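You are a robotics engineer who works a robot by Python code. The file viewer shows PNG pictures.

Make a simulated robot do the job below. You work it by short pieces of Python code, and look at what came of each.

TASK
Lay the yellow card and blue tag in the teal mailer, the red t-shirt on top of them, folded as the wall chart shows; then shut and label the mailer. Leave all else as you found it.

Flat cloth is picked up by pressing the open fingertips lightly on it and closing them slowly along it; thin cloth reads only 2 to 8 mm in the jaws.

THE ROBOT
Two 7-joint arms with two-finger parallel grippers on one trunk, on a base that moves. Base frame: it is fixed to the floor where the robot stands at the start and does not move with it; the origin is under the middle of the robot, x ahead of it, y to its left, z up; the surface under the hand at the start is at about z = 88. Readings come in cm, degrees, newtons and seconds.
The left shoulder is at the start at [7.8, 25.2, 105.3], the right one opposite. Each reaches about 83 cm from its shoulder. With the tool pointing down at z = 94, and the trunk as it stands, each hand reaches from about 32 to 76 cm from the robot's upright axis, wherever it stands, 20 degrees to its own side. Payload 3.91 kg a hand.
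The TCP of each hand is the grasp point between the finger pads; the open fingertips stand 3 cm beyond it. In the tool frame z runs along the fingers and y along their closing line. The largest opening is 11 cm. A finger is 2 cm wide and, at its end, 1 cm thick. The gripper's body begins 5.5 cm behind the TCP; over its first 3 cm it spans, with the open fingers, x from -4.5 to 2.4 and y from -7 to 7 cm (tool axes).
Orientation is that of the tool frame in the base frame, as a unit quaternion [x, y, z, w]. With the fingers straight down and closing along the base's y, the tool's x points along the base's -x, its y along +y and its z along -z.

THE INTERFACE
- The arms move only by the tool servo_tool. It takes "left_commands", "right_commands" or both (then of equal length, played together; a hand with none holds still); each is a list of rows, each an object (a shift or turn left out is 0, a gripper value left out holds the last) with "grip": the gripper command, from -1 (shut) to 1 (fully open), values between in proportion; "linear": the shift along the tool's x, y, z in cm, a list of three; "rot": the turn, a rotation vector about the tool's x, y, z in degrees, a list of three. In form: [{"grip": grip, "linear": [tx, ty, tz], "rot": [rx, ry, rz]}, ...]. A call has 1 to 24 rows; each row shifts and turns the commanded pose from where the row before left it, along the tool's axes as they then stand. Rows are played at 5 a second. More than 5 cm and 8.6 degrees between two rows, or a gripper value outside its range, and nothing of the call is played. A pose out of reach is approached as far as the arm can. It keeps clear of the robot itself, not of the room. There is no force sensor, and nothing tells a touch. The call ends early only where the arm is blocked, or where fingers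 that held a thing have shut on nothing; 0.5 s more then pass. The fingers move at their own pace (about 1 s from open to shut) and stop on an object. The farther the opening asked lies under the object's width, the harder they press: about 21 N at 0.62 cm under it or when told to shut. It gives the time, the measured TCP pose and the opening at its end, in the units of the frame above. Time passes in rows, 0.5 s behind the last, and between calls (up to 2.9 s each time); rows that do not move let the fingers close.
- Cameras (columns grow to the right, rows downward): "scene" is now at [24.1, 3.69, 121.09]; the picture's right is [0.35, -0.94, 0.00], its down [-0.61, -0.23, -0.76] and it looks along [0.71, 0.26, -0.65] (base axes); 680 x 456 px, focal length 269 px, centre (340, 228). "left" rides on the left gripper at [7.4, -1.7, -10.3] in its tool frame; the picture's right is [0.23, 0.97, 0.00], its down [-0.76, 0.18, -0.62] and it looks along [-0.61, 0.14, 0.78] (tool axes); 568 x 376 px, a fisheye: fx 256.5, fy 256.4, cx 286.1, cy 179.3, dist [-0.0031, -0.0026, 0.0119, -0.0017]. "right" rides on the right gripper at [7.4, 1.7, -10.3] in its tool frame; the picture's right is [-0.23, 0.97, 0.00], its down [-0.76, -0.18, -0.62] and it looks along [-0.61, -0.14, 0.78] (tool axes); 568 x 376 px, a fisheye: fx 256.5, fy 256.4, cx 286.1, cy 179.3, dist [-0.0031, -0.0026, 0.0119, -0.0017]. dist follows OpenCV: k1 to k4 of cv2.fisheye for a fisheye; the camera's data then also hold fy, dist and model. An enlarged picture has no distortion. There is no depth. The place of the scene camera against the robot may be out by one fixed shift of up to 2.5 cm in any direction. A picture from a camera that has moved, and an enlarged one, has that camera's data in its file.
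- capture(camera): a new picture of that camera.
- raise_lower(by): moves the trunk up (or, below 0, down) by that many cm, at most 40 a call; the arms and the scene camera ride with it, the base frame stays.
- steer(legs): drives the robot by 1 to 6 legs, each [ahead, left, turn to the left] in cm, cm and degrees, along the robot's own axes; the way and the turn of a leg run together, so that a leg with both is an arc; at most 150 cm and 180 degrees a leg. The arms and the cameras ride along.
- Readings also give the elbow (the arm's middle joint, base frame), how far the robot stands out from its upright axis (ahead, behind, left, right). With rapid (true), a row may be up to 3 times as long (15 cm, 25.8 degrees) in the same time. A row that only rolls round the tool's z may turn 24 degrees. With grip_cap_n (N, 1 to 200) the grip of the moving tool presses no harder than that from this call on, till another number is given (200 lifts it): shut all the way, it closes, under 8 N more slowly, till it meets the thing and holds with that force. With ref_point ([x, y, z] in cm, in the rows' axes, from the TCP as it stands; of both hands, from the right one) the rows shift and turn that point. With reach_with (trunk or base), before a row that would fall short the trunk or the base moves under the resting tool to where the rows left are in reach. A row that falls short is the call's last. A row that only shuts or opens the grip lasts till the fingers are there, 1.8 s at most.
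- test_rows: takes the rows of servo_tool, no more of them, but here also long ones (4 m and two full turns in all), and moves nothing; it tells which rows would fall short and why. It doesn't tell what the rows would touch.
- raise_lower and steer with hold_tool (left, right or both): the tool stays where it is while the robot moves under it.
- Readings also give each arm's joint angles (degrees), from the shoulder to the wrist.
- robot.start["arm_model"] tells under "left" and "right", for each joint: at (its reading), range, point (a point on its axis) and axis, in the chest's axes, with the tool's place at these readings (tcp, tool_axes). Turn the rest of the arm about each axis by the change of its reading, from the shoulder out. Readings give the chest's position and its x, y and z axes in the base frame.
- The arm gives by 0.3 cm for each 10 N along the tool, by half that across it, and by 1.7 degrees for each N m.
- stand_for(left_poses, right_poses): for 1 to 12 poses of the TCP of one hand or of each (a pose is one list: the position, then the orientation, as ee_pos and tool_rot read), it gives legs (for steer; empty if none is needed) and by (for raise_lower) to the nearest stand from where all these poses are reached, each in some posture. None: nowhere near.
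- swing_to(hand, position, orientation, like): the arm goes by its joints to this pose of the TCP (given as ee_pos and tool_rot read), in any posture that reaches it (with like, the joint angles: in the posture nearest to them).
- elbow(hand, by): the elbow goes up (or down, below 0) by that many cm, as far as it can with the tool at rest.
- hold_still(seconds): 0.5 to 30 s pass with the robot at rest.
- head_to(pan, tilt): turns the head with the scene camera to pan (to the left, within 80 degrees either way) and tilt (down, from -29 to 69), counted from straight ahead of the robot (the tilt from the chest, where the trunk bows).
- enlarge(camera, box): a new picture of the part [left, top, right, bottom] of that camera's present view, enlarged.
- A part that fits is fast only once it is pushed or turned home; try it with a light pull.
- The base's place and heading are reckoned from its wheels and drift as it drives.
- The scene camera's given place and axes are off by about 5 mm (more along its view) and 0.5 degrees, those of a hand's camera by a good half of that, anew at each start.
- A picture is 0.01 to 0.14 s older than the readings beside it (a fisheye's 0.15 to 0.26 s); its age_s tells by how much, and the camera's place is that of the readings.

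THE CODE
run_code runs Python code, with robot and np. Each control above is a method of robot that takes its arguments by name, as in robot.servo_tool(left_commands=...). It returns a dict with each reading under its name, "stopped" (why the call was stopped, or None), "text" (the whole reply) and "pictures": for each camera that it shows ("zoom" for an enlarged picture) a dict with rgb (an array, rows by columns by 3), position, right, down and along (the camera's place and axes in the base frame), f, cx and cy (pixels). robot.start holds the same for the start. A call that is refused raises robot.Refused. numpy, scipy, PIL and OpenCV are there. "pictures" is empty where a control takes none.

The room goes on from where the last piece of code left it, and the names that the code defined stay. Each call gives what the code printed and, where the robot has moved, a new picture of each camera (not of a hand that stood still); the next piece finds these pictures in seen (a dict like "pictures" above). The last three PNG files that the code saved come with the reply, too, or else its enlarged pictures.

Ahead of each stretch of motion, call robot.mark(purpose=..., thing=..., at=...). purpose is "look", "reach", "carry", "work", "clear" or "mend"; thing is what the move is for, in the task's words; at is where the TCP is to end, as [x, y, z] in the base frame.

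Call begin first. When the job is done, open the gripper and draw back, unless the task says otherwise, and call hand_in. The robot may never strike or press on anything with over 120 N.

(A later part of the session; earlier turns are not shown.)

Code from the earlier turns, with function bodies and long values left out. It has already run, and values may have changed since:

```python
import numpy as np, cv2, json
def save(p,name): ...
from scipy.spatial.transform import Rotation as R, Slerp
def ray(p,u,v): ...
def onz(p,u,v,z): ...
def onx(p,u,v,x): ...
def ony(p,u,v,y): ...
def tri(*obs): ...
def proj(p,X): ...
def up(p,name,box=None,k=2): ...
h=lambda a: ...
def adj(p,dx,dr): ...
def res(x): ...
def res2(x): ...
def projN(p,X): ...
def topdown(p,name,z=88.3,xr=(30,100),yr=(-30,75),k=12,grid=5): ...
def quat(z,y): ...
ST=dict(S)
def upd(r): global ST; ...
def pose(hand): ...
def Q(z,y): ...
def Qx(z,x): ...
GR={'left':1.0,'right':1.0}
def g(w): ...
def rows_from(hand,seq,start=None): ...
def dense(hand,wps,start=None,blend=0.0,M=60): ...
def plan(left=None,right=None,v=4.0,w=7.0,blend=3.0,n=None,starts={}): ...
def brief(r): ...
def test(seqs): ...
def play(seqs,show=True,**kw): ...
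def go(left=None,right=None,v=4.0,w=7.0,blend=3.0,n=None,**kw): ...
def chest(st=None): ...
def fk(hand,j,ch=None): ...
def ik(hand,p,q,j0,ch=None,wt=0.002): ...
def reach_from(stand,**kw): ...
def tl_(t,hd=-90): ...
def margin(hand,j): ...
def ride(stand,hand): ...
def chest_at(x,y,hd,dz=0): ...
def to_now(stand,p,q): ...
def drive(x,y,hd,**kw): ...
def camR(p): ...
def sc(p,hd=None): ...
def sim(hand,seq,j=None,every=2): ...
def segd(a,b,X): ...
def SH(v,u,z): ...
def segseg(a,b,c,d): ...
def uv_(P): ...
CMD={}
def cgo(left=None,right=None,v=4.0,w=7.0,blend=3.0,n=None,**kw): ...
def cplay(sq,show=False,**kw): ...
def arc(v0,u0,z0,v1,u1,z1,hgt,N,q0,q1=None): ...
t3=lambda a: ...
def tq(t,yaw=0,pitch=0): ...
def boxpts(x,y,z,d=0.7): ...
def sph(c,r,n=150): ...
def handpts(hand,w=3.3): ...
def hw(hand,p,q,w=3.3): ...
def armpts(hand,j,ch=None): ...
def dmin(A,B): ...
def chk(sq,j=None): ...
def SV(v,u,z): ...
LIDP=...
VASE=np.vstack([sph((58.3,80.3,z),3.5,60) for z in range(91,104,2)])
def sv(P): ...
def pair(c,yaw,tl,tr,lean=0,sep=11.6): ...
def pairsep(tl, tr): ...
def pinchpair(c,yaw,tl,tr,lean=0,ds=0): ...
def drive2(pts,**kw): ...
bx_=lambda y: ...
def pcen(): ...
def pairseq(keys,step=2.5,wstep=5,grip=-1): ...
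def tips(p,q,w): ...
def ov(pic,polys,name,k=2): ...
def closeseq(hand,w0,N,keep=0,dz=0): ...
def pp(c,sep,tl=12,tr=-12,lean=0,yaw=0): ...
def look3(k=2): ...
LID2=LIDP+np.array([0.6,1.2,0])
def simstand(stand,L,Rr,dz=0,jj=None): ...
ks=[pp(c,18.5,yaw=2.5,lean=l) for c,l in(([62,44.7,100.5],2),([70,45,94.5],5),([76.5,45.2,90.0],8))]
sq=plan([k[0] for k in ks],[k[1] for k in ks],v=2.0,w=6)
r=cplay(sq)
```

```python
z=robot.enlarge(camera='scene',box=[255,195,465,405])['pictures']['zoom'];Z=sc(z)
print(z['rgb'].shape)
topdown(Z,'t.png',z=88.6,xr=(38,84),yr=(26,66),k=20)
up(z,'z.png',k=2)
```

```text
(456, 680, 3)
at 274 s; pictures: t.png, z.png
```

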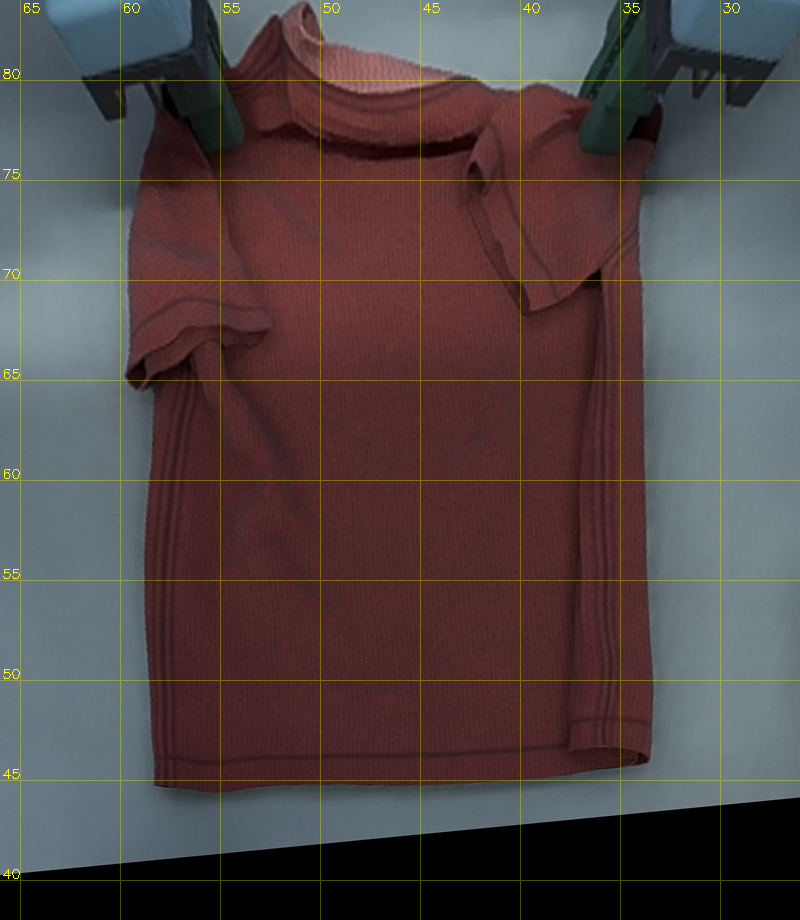

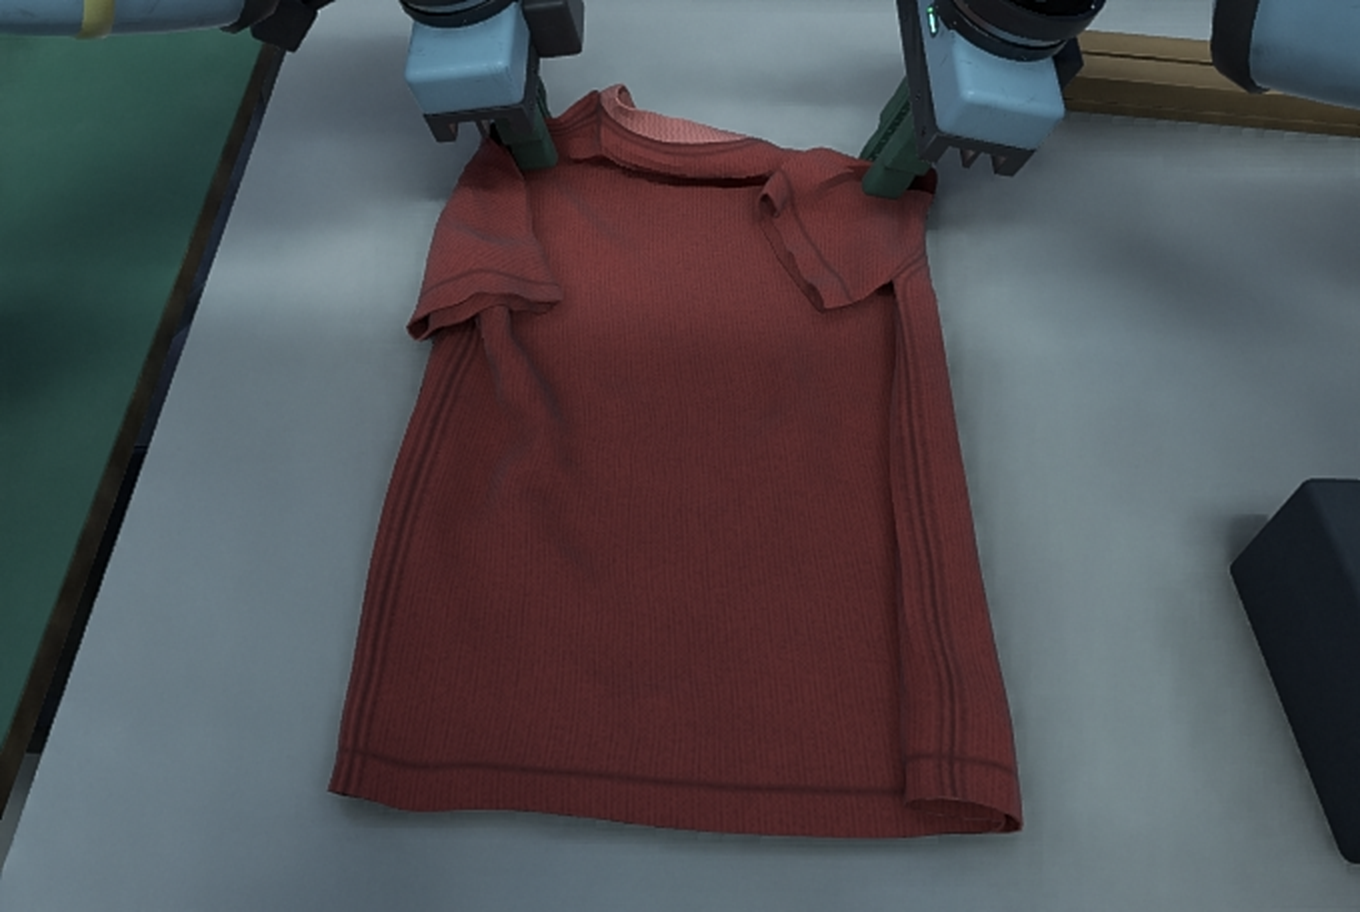

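```python
robot.mark(purpose='mend',thing='red t-shirt, let the shoulders fall flat',at=[78,55,91.6])
sq={}
for k,dz in(('left',-0.95),('right',-0.55)):
    p,q=CMD[k];p0=p+np.array([0,0,dz]);ex=R.from_euler('z',2.5,degrees=True).apply([1,0,0])
    sq[k]=[(p+np.array([0,0,dz/2]),q,-1),(p0,q,-1)]+[(p0+ex*(w-0.4)/2,q,g(w)) for w in(1.4,2.2,3.0,3.8,4.6)]
test(sq);r=cplay(sq)
z=robot.enlarge(camera='scene',box=[255,195,465,405])['pictures']['zoom'];Z=sc(z)
P=look3();up(z,'s.png',k=2)
```

```text
TEST 7 rows: every row is in reach
 left at [77.78 54.99 91.55] err [-0.04 -0.07 -0.02] 0.2 w 4.57 | right at [78.68 35.51 92.1 ] err [0.01 0.02 0.13] 0.4 w 4.64 |
at 276 s; pictures: scene, right, left, l.png, r.png, s.png
```

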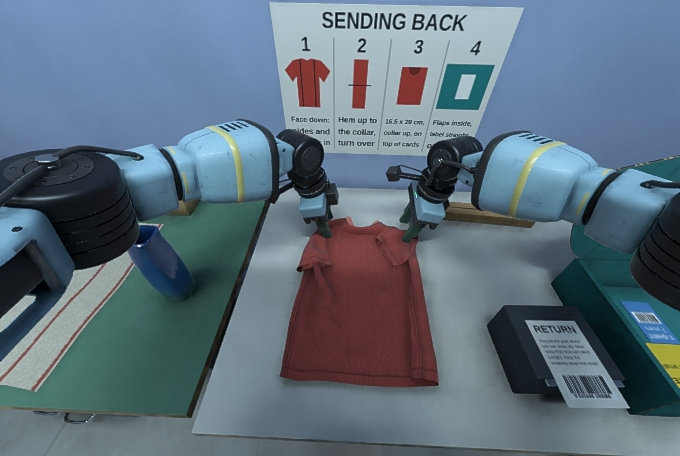

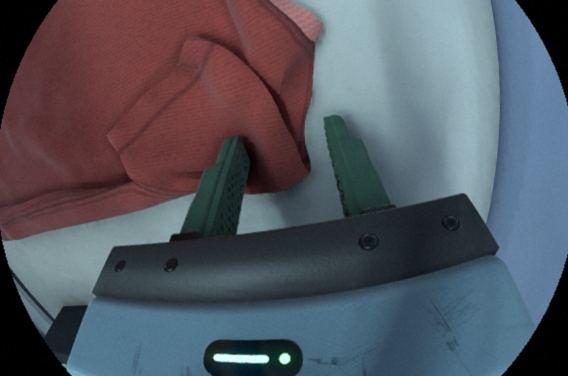

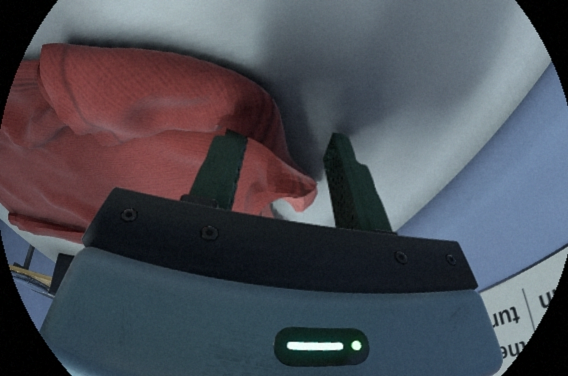

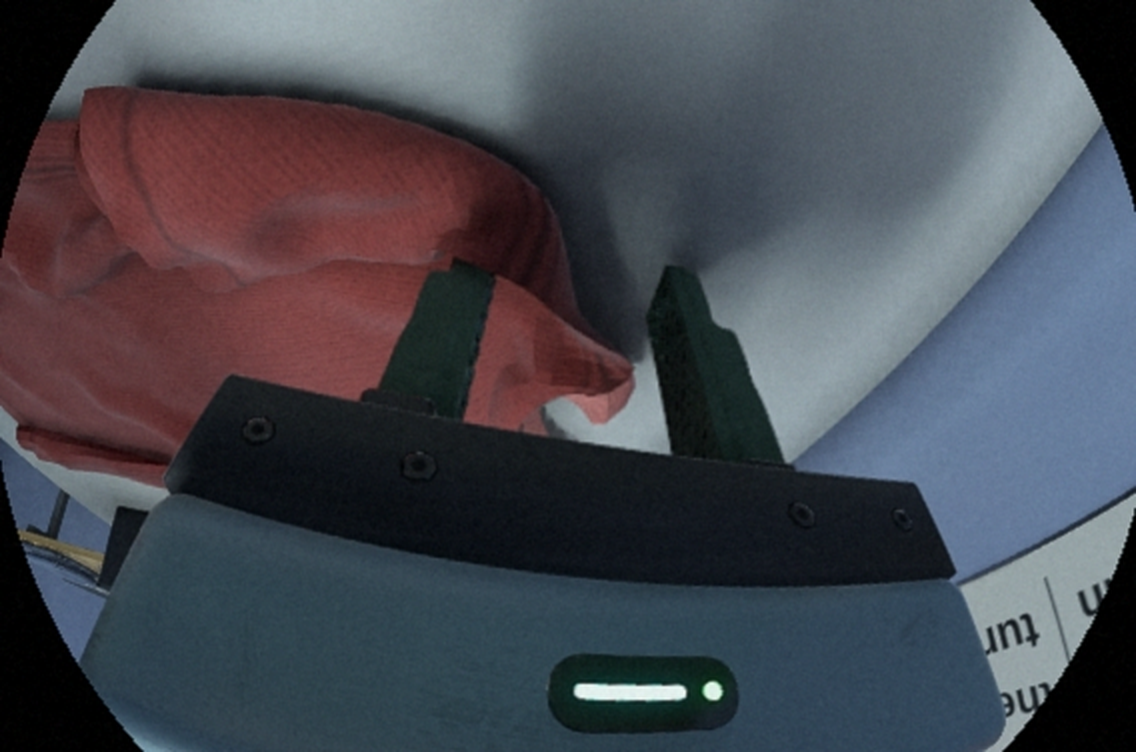

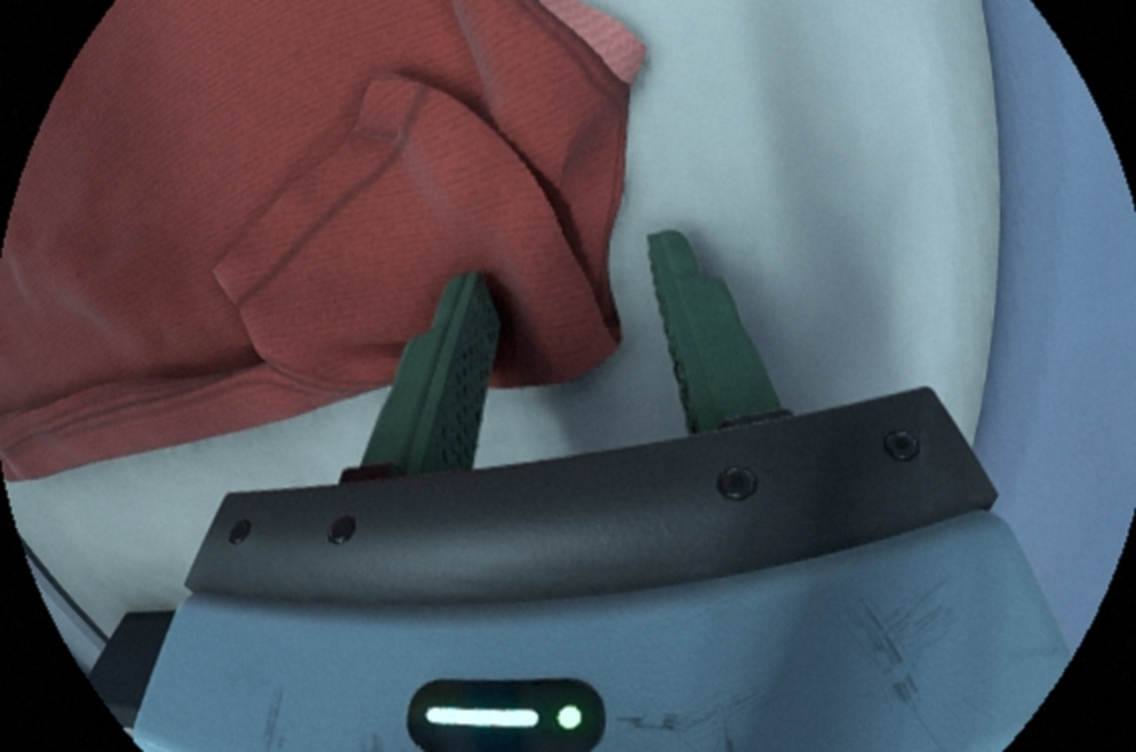

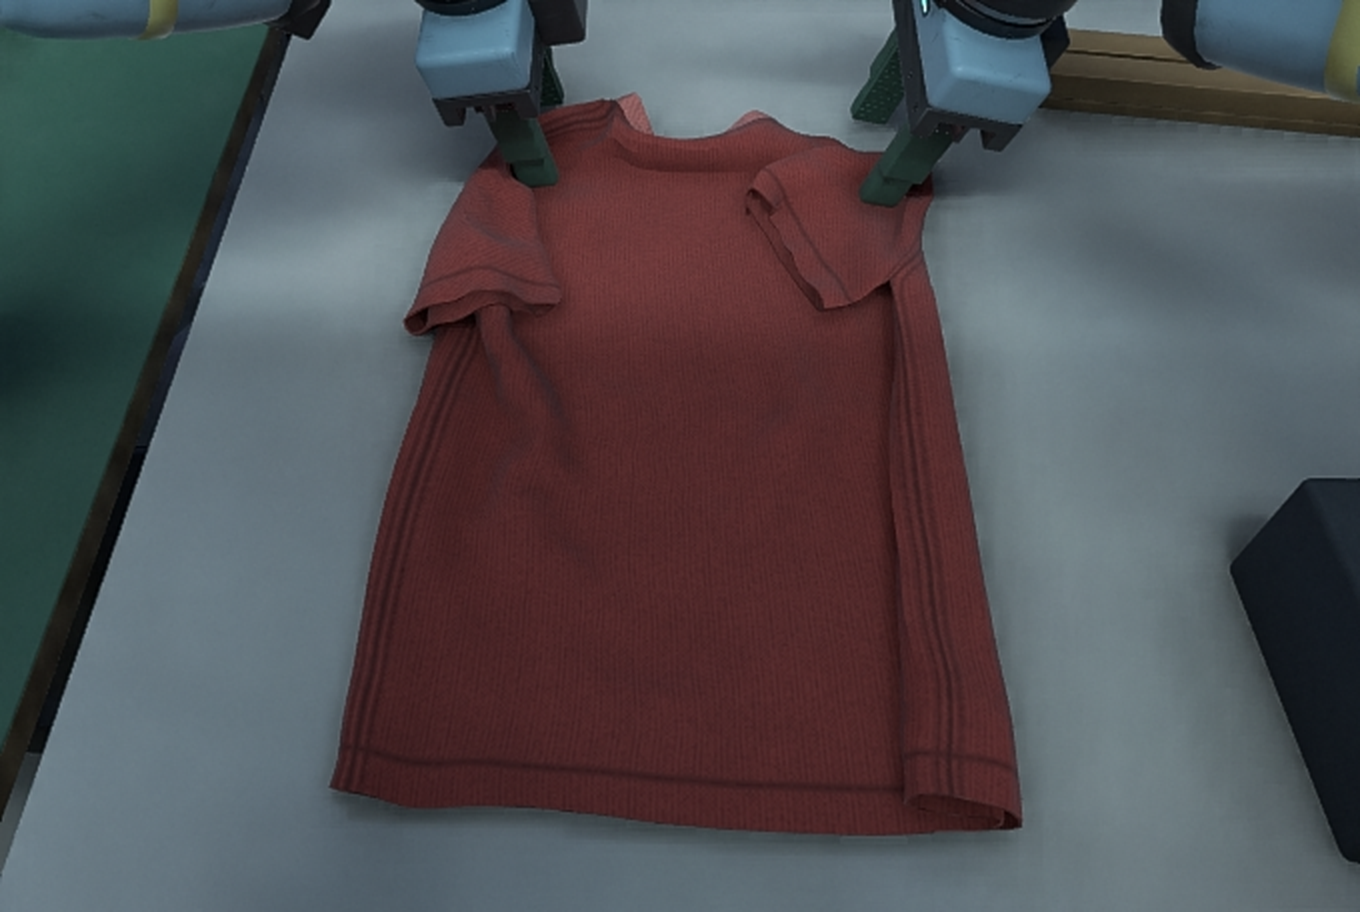

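```python
topdown(Z,'t.png',z=88.6,xr=(40,86),yr=(26,66),k=20)
zr=robot.enlarge(camera='right',box=[60,0,330,200])['pictures']['zoom'];up(zr,'r.png',k=2)
zl=robot.enlarge(camera='left',box=[0,20,330,230])['pictures']['zoom'];up(zl,'l.png',k=2)
```

```text
at 276 s; pictures: t.png, r.png, l.png
```

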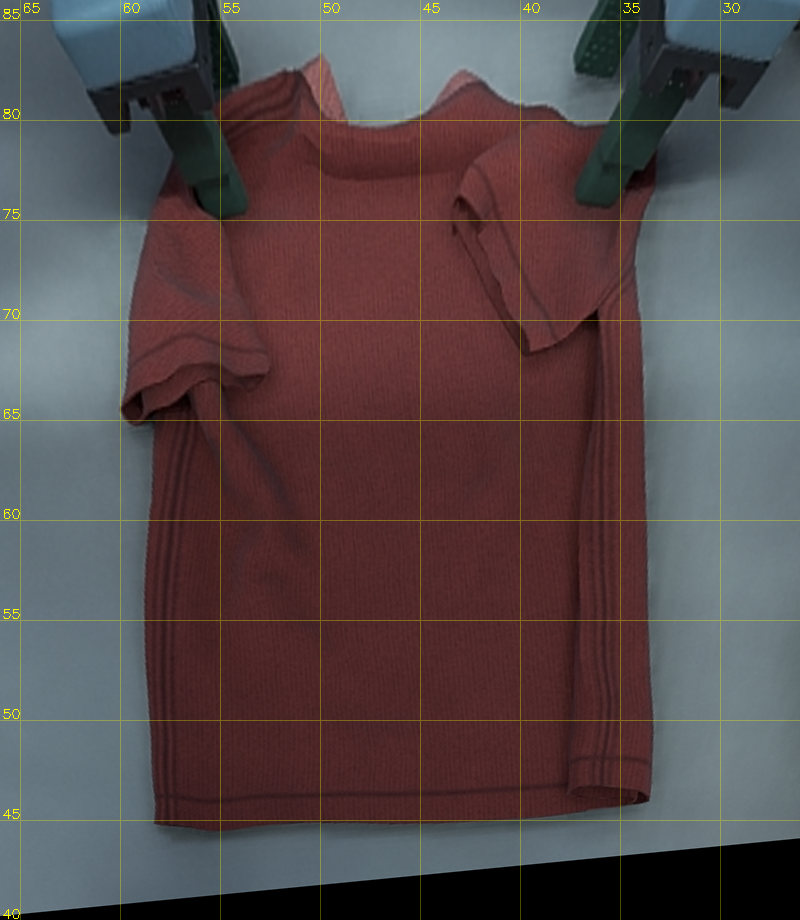

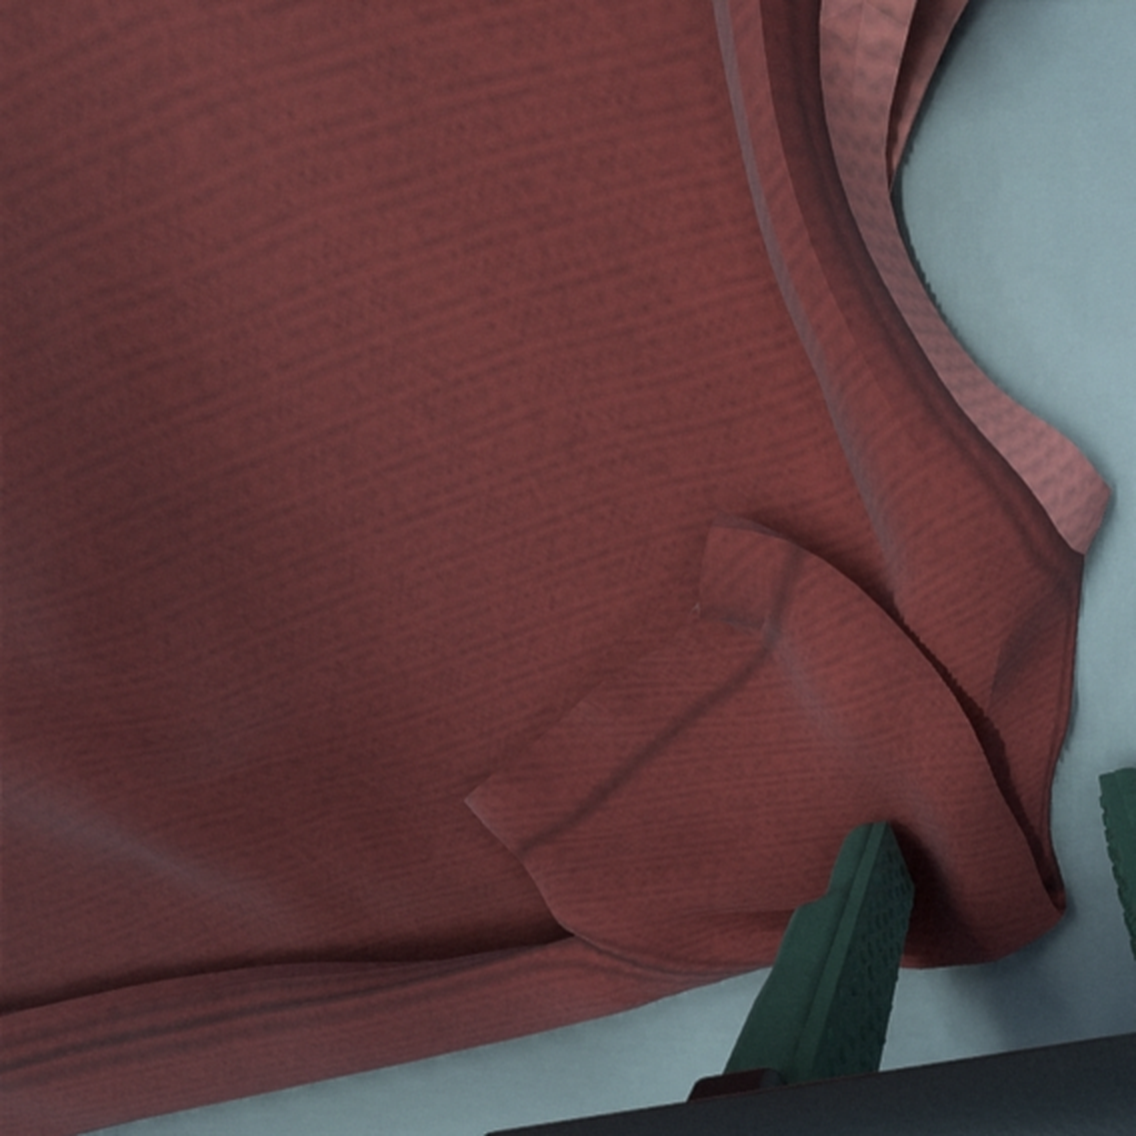

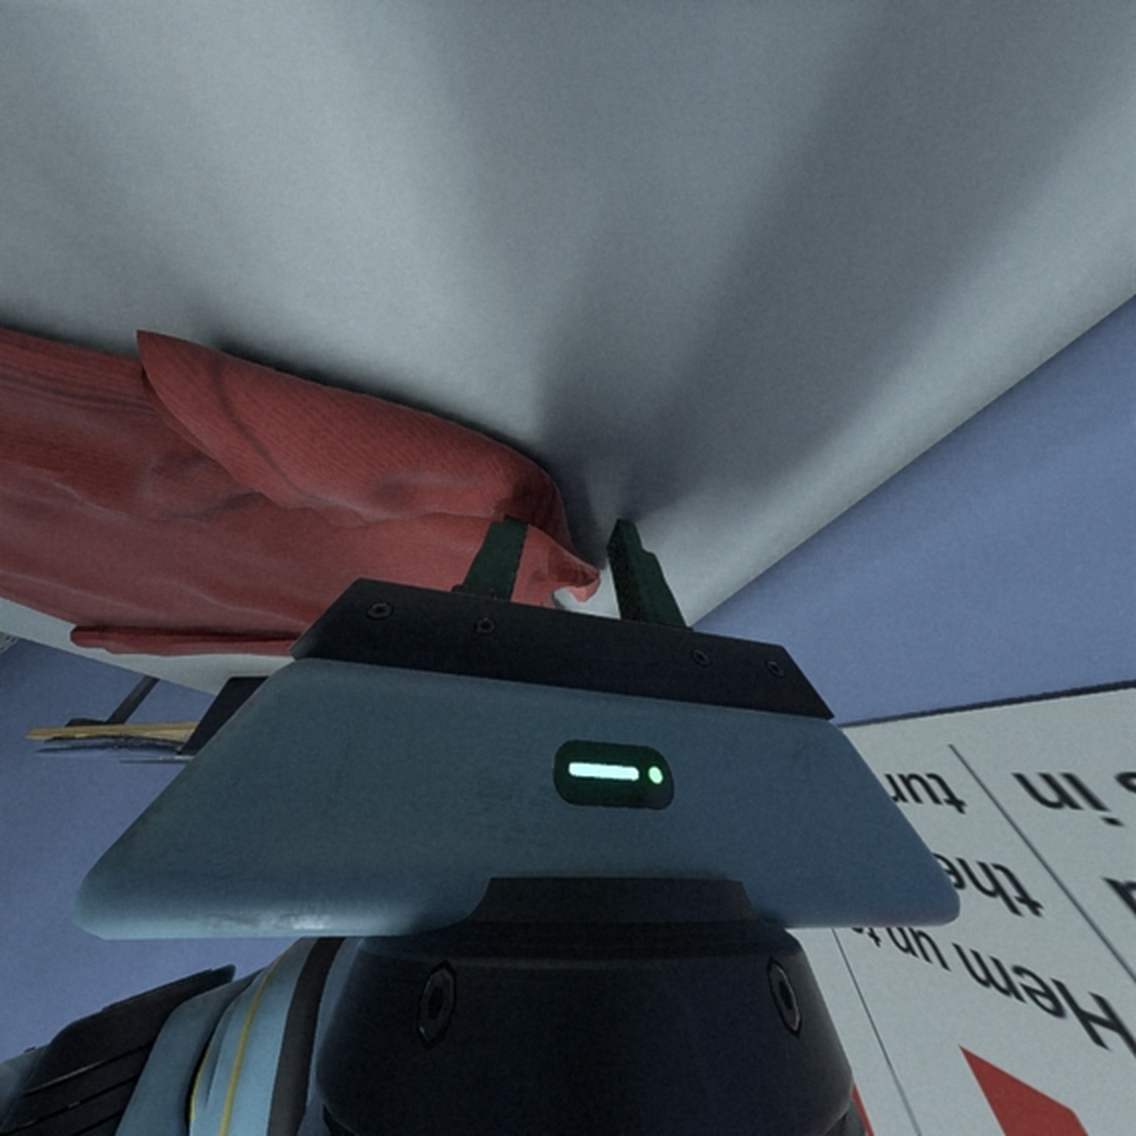

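```python
def T2(*obs): return tri(*[(p,*h(px)) for p,px in obs])
print('Rsl low',T2((Z,(821,307)),(zr,(466,800))))
print('Rsl tip',T2((Z,(748,193)),(zr,(708,530))))
print('R armpit',T2((Z,(892,281)),(zr,(573,935))))
print('R collar tip',T2((Z,(756,112)),(zr,(1111,492))))
print('Lsl tip',T2((Z,(405,322)),(zl,(138,331))))
print('L collar',T2((Z,(636,93)),(P['left'],(616,421))))
print('R hem flap',T2((Z,(905,795)),(P['left'],(20,426))))
for nm,px,zz in(('hemL',(331,787),88.4),('hemR nose',(1021,827),88.5),('flap corner',(905,797),89.0),('Lsl low',(560,300),89.3),('Lsl mid',(490,292),90)):
    print(nm,onz(Z,*h(px),zz).round(2))
print(Z['position'])
```

```text
Rsl low (array([67.9 , 39.58, 89.34]), [0.22, 0.22])
Rsl tip (array([74.78, 43.24, 89.66]), [0.14, 0.14])
R armpit (array([69.18, 36.32, 90.22]), [0.11, 0.11])
R collar tip (array([82.64, 42.68, 88.28]), [0.09, 0.09])
Lsl tip (array([64.79, 59.69, 89.5 ]), [0.03, 0.03])
L collar (array([80.96, 49.77, 90.66]), [0.01, 0.01])
R hem flap (array([46.4 , 37.85, 88.58]), [0.3, 0.3])
hemL [44.89 58.28 88.4 ]
hemR nose [45.98 33.56 88.5 ]
flap corner [46.41 37.7  89.  ]
Lsl low [67.03 52.48 89.3 ]
Lsl mid [66.62 55.83 90.  ]
[ 32.02  48.09 134.84]
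at 276 s; pictures: none, as the robot has not moved
```

```python
O=np.array([44.9,43.5]);ang=np.radians(4.8)
qL=tq(0,-62);qR=tq(0,94)
gL=np.array([72.25,40.55,0]);gR=np.array([48.3,36.6,0]);Zv=np.array([0,0,1.])
pl0,ql0=CMD['left'];pr0,qr0=CMD['right']
L=[(pl0+4*Zv,ql0,None),([74.5,49,97],tq(6,-25),g(3.3)),(gL+95.5*Zv,qL,g(3.3))]
Rr=[(pr0+4*Zv,qr0,None),([62,36,98],tq(-6,48),g(2.8)),(gR+95.5*Zv,qR,g(2.8))]
sq=plan(L,Rr,v=3.5,w=8,starts=dict(CMD));test(sq);chk(sq)
sq2=plan(L+[(gL+91.3*Zv,qL),(gL+[-1,7,98],qL)],Rr+[(gR+91.7*Zv,qR),(gR+[0,3,96],qR)],v=3.5,w=8,starts=dict(CMD));test(sq2)
simstand(ST['robot x, y, heading'],sq['left'][::3],sq['right'][::3])
```

```text
TEST 14 rows: every row is in reach
clear [9.4, 8.7, 7.6, 6.7, 6.3, 6.6, 6.2, 6.2, 6.4, 6.2, 5.8, 5.7, 6.1, 6.0]
{'left': array([ 108.,  -16., -102.,   31.,   99.,  -83., -106.]), 'right': array([ 117.,   32., -107.,  127.,  -94.,   76.,  -89.])}
TEST 18 rows: every row is in reach
l [78.0, 55.0, 93.0] 0.0 elb [50.0, 77.0, 117.0] lid 38.4 vase 6.5 r [79.0, 35.0, 94.0] 0.0 elb [51.0, 15.0, 118.0] lid 3.9 vase 38.4 aa 9.4
l [77.0, 53.0, 96.0] 0.0 elb [51.0, 74.0, 119.0] lid 36.7 vase 8.2 r [72.0, 36.0, 97.0] 0.0 elb [50.0, 11.0, 120.0] lid 3.8 vase 34.9 aa 6.7
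l [75.0, 50.0, 97.0] 0.0 elb [51.0, 70.0, 119.0] lid 32.7 vase 10.0 r [64.0, 36.0, 98.0] 0.0 elb [49.0, 8.0, 122.0] lid 6.5 vase 33.0 aa 6.2
l [74.0, 46.0, 96.0] 0.0 elb [50.0, 66.0, 119.0] lid 26.4 vase 12.6 r [56.0, 36.0, 97.0] 0.0 elb [48.0, 7.0, 122.0] lid 9.7 vase 33.6 aa 6.2
l [72.0, 41.0, 96.0] 0.0 elb [49.0, 61.0, 118.0] lid 20.5 vase 15.7 r [49.0, 37.0, 96.0] 0.0 elb [48.0, 7.0, 122.0] lid 12.3 vase 33.7 aa 6.1
{'left': array([ 108.,  -14., -102.,   33.,   99.,  -83., -103.]), 'right': array([ 117.,   32., -107.,  125.,  -92.,   76.,  -88.])}
at 276 s; pictures: scene
```

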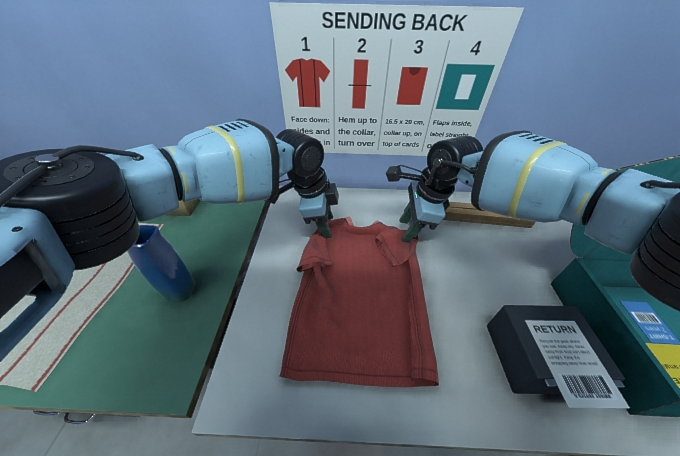

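```python
robot.mark(purpose='reach',thing='red t-shirt, right sleeve and hem corner',at=[72.25,40.55,91.3])
r=cplay(sq)
P=look3()
ov(P['left'],tips(gL+91.3*Zv,qL,3.3),'l.png');ov(P['right'],tips(gR+91.7*Zv,qR,2.8),'r.png')
```

```text
left at [72.31 40.58 95.51] err [0.06 0.03 0.01] 0.3 w 3.3 | right at [48.4  36.59 95.53] err [ 0.1  -0.01  0.03] 0.2 w 2.96 |
at 279 s; pictures: scene, right, left, s.png, l.png, r.png
```

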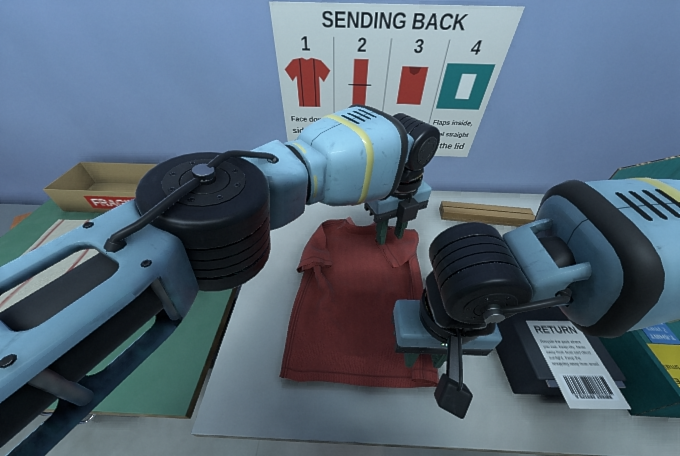

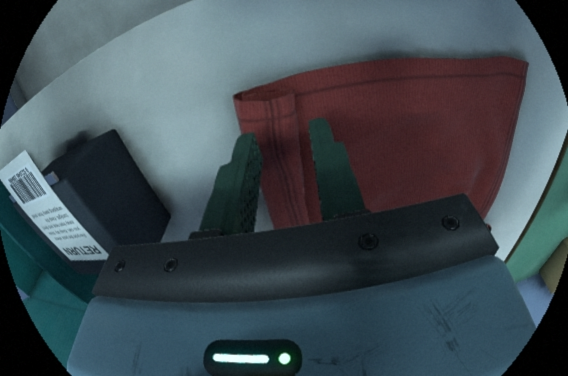

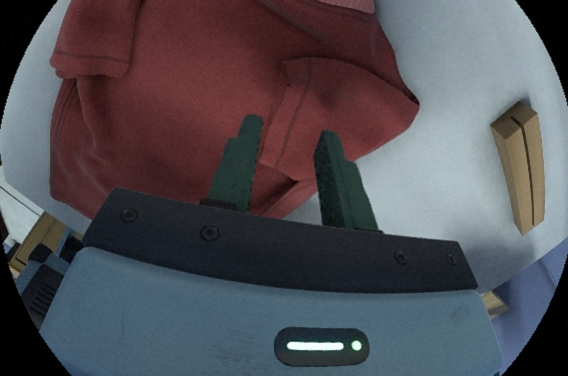

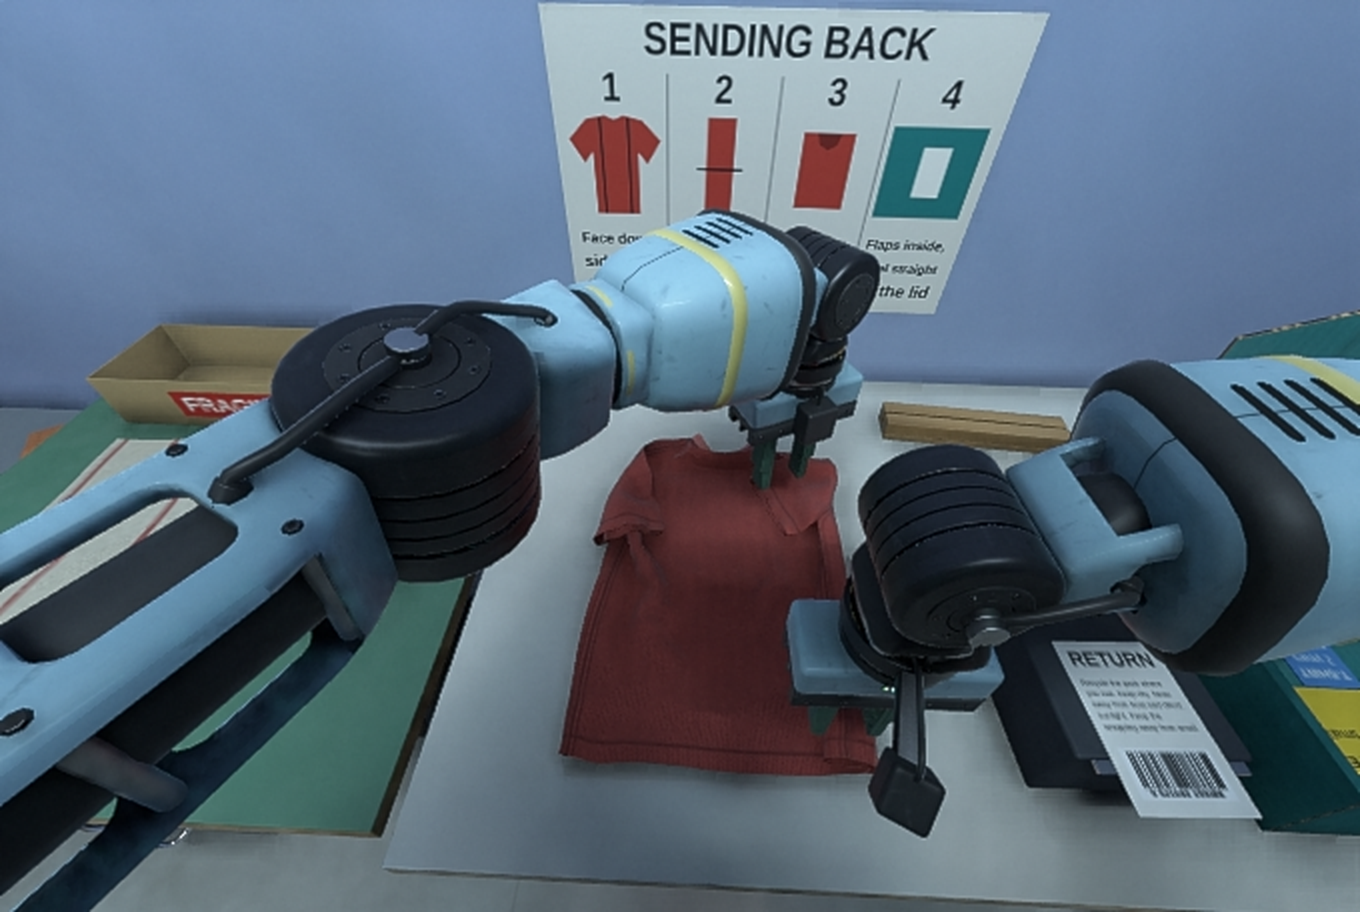

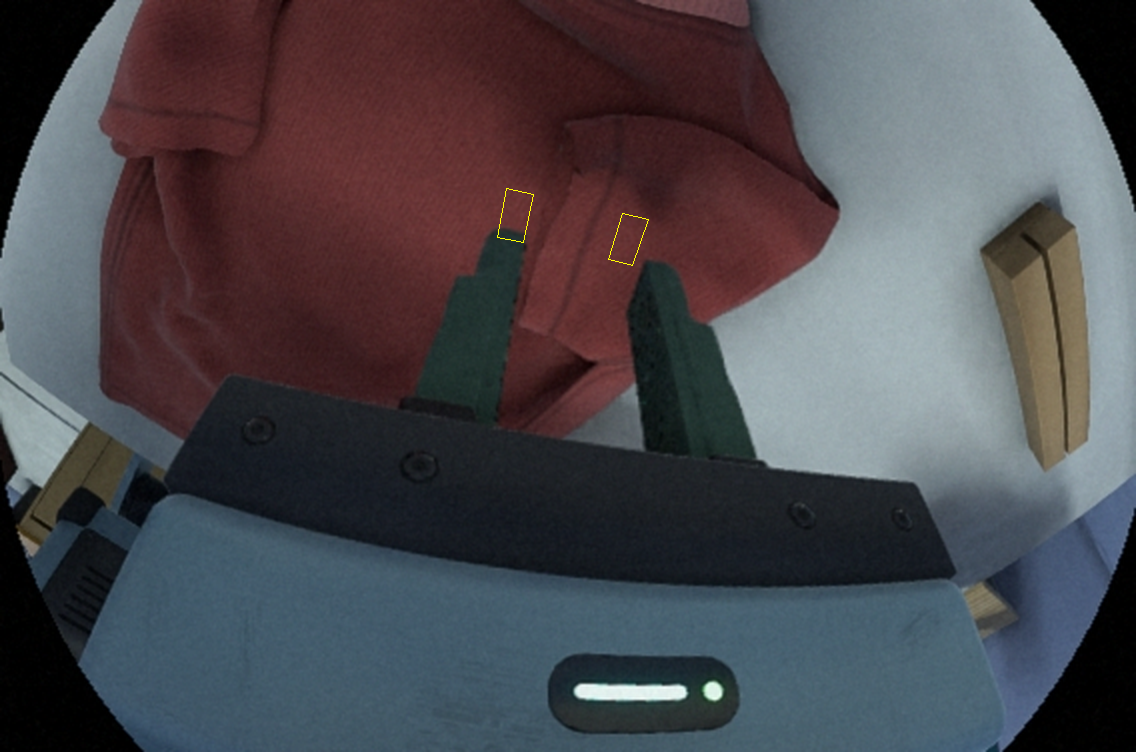

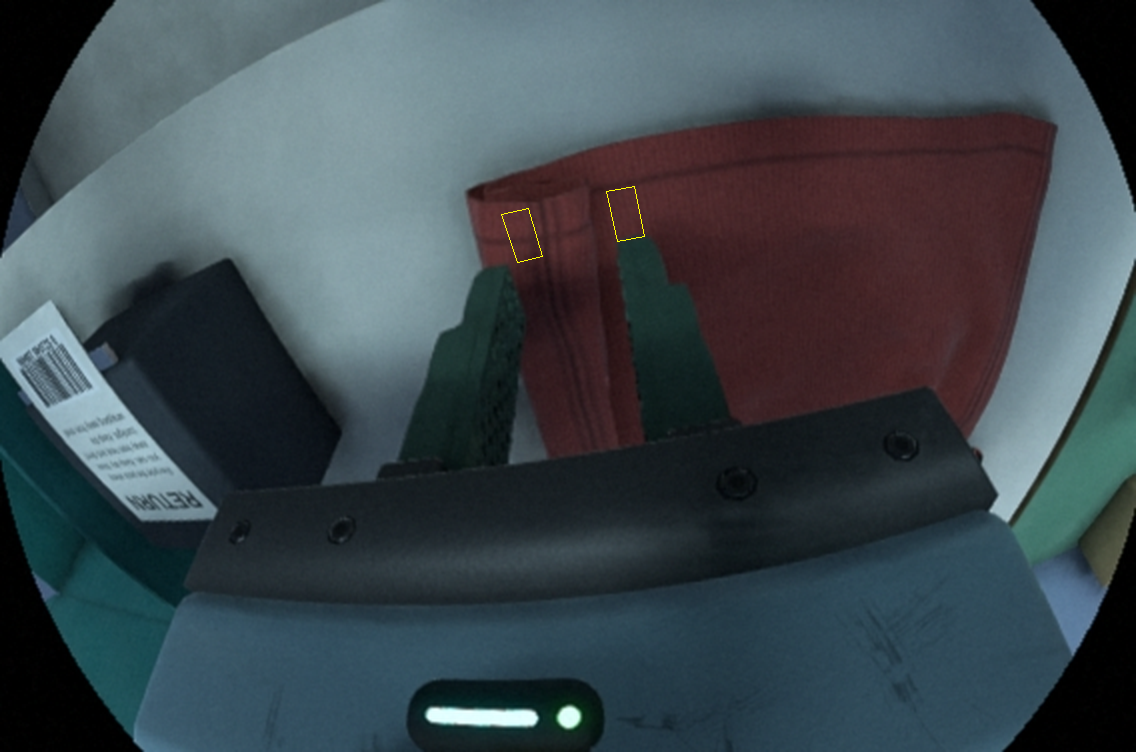

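```python
gR=np.array([48.7,36.65,0])
r=cgo(left=[(gL+91.35*Zv,qL,None)],right=[(gR+91.75*Zv,qR,None)],v=1.5)
P=look3()
```

```text
left at [72.31 40.53 92.48] err [ 0.06 -0.02  1.13] 0.3 w 3.3 | right at [48.75 36.69 92.39] err [0.05 0.04 0.64] 0.2 w 2.96 |
at 280 s; pictures: scene, right, left, s.png, l.png, r.png
```

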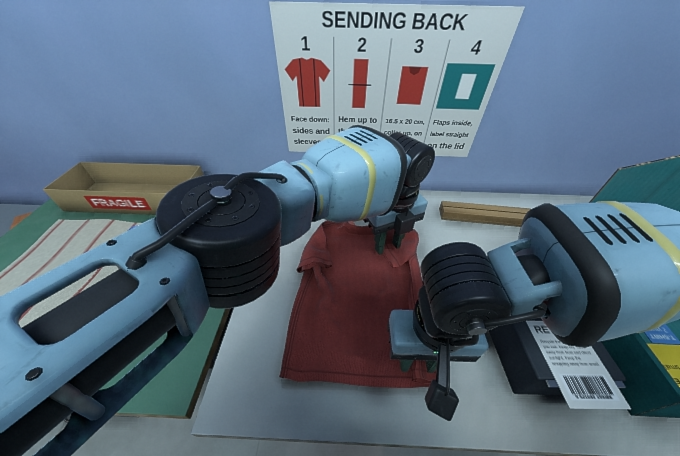

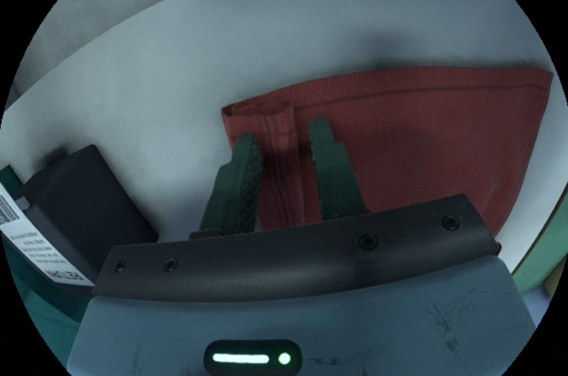

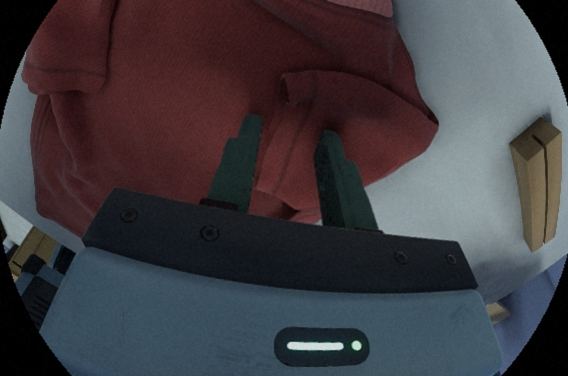

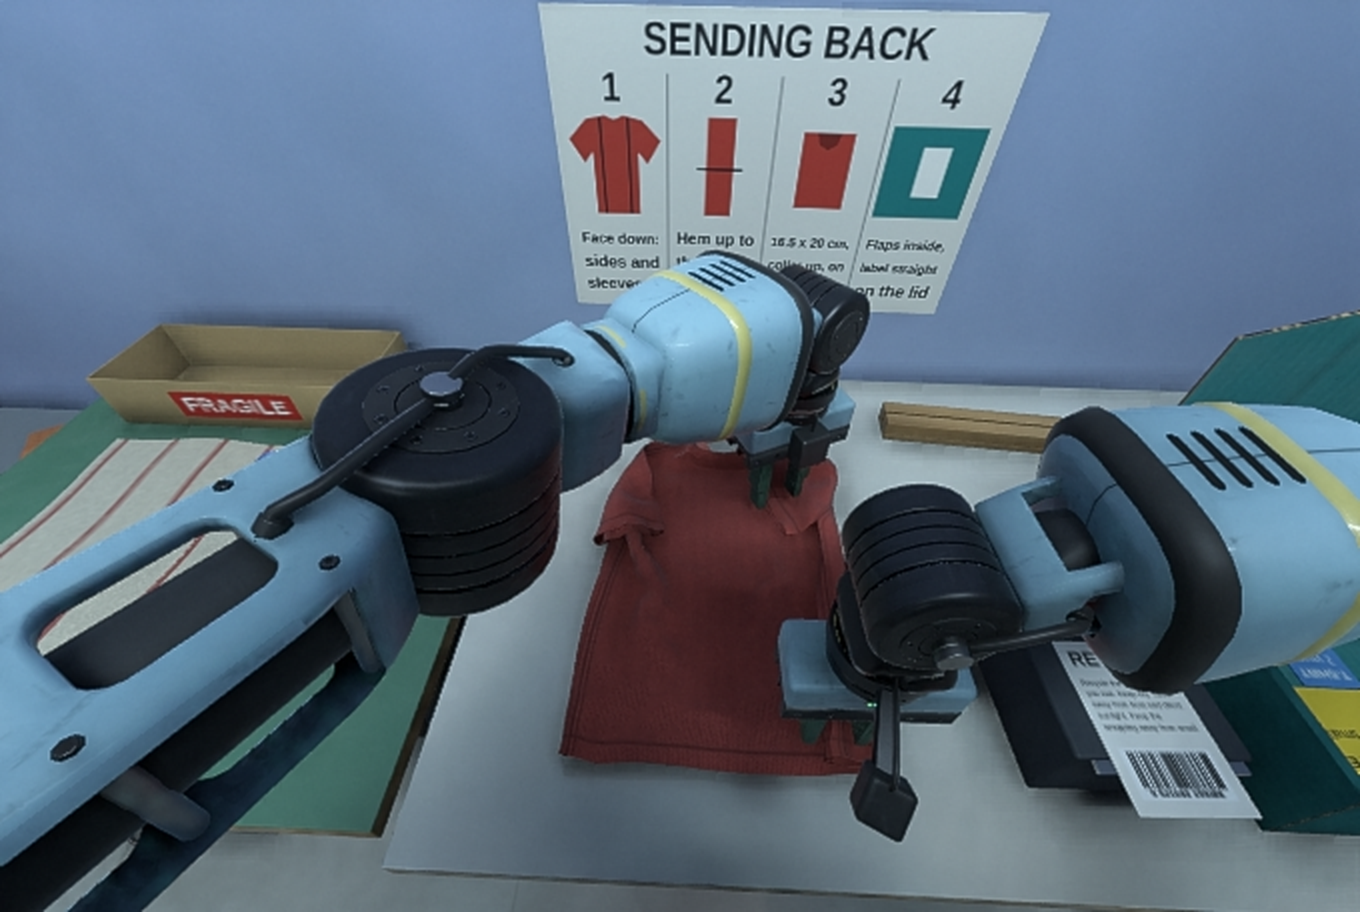

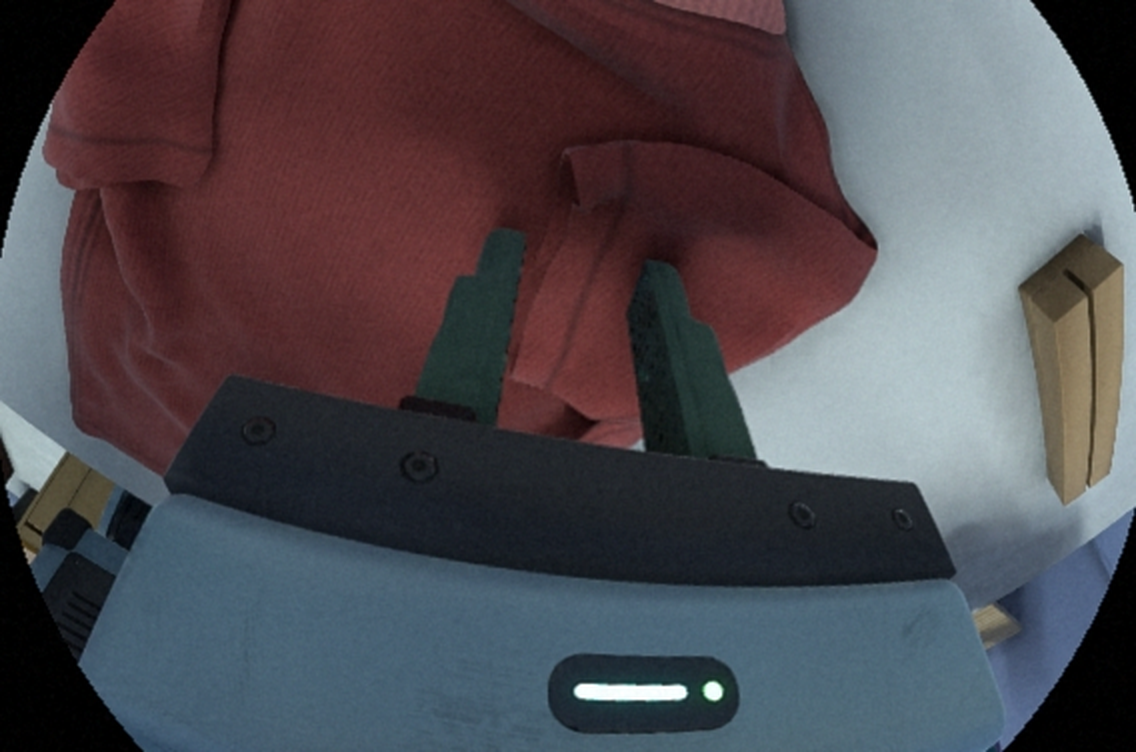

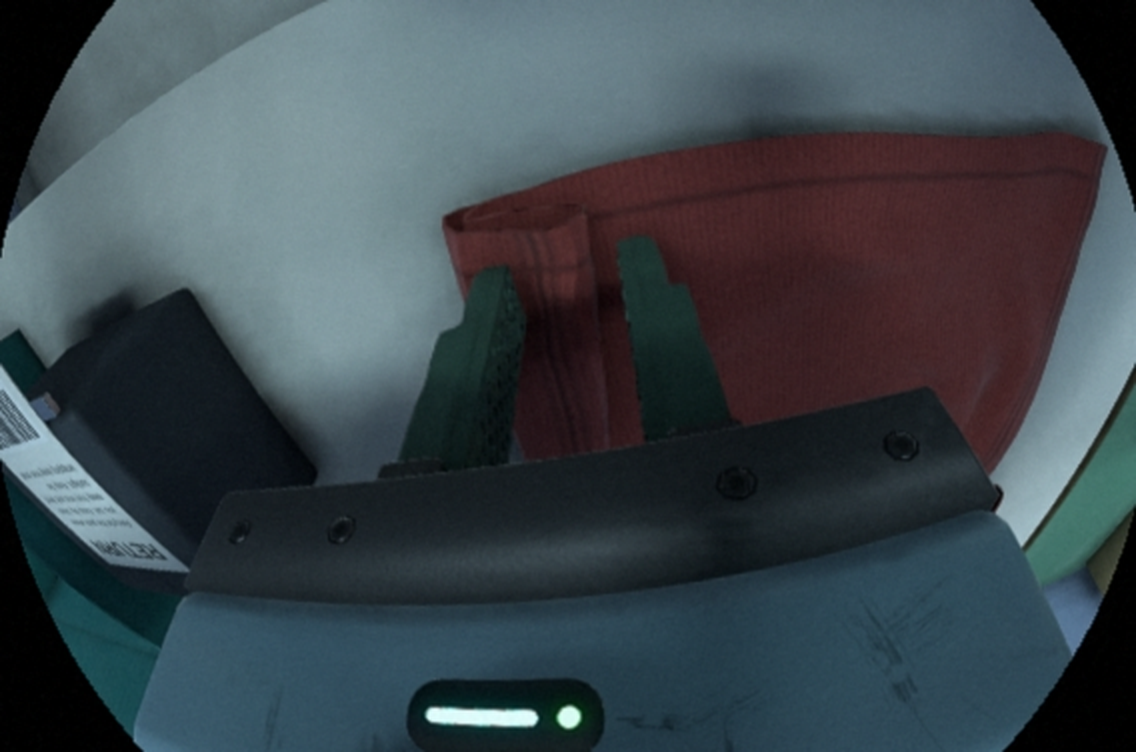

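```python
print(r['text'][:1500])
print([k for k in r if 'reach' in k])
```

```text
time_s: 280.4
left_ee_pos: [72.31, 40.53, 92.48]
left_tool_rot: [0.97, 0.243, 0.0, -0.002]
left_grip_width: 3.3
left_joint angles: [104.5, -17.6, -100.2, 27.2, 94.9, -81.4, -107.8]
left_elbow: [48.39, 59.4, 115.88]
left hand out of reach, approached as far as the arm can: row 3 (row 3: the arm would meet the robot's body; short by 0.4 cm and 0.0 degrees)
right_ee_pos: [48.75, 36.69, 92.39]
right_tool_rot: [-0.036, 0.999, 0.0, -0.001]
right_grip_width: 2.96
right_joint angles: [114.0, 31.0, -109.8, 124.9, -97.6, 73.5, -88.8]
right_elbow: [48.5, 7.2, 120.51]
left joints allow a turn about the tool's z of: [60.0, 0.0]
right joints allow a turn about the tool's z of: [260.0, -80.0]
trunk travel left (down, up): [-45.3, 6.1]
robot x, y, heading: [13.51, 46.5, 1.0]
stands out: [67.0, 28.0, 32.0, 47.0]
chest position: [16.06, 46.61, 120.22]
chest axes: [[0.9383, 0.0142, -0.3456], [-0.0151, 0.9999, -0.0001], [0.3456, 0.0053, 0.9384]]
head pan, tilt: [4.9, 44.9]
['left hand out of reach, approached as far as the arm can']
at 280 s; pictures: none, as the robot has not moved
```

```python
def cplay(sq,show=False,**kw):
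    rows={k:rows_from(k,s,CMD.get(k)) for k,s in sq.items()}
    N=len(next(iter(rows.values())));nch=int(np.ceil(N/24));sz=int(np.ceil(N/nch))
    for i in range(0,N,sz):
        r=upd(robot.servo_tool(**{k+'_commands':x[i:i+sz] for k,x in rows.items()},**kw))
        sh=[k+': '+str(r[k]) for k in r if 'out of reach' in k]
        if r['stopped'] or sh:print('STOPPED',r['stopped'],sh,'chunk at',i);brief(r);CMD.clear();return r
    o=''
    for k,s in sq.items():
        CMD[k]=(np.array(s[-1][0],float),s[-1][1])
        if s[-1][2] is not None:GR[k]=s[-1][2]
        p,q=pose(k);o+=f" {k} at {p} err {(p-s[-1][0]).round(2)} {round(np.degrees((q.inv()*s[-1][1]).magnitude()),1)} w {r[k+'_grip_width']} |"
    print(o)
    if show:brief(r)
    return r
CMD.clear()
def at_tip(xy,ztip,q): return np.array([xy[0],xy[1],ztip])-q.apply([0,0,3])
qL=tq(-10,-62);tL=at_tip(gL,88.35+0.17,qL);print(tL)
sq=plan([(tL,qL,None)],[(gR+91.75*Zv,qR,None)],v=1.0,w=4);test(sq)
```

```text
[71.79 40.31 91.47]
TEST 4 rows: every row is in reach
at 280 s; pictures: scene
```

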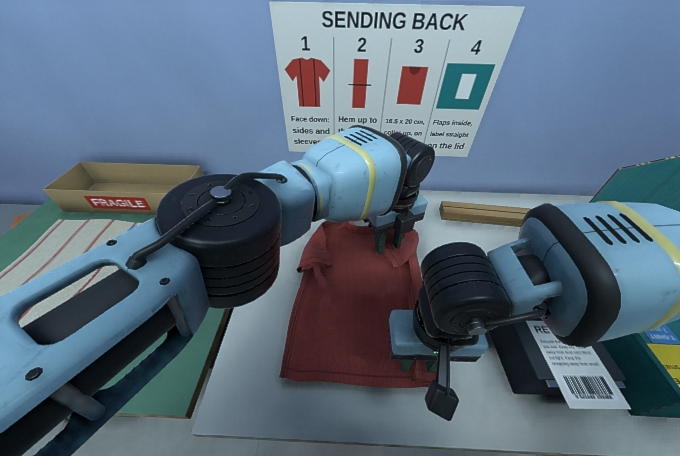

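```python
r=cplay(sq)
```

```text
left at [71.77 40.28 91.48] err [-0.02 -0.03  0.01] 0.4 w 3.3 | right at [48.7  36.63 91.76] err [ 0.   -0.02  0.01] 0.2 w 2.94 |
at 282 s; pictures: scene, right, left
```

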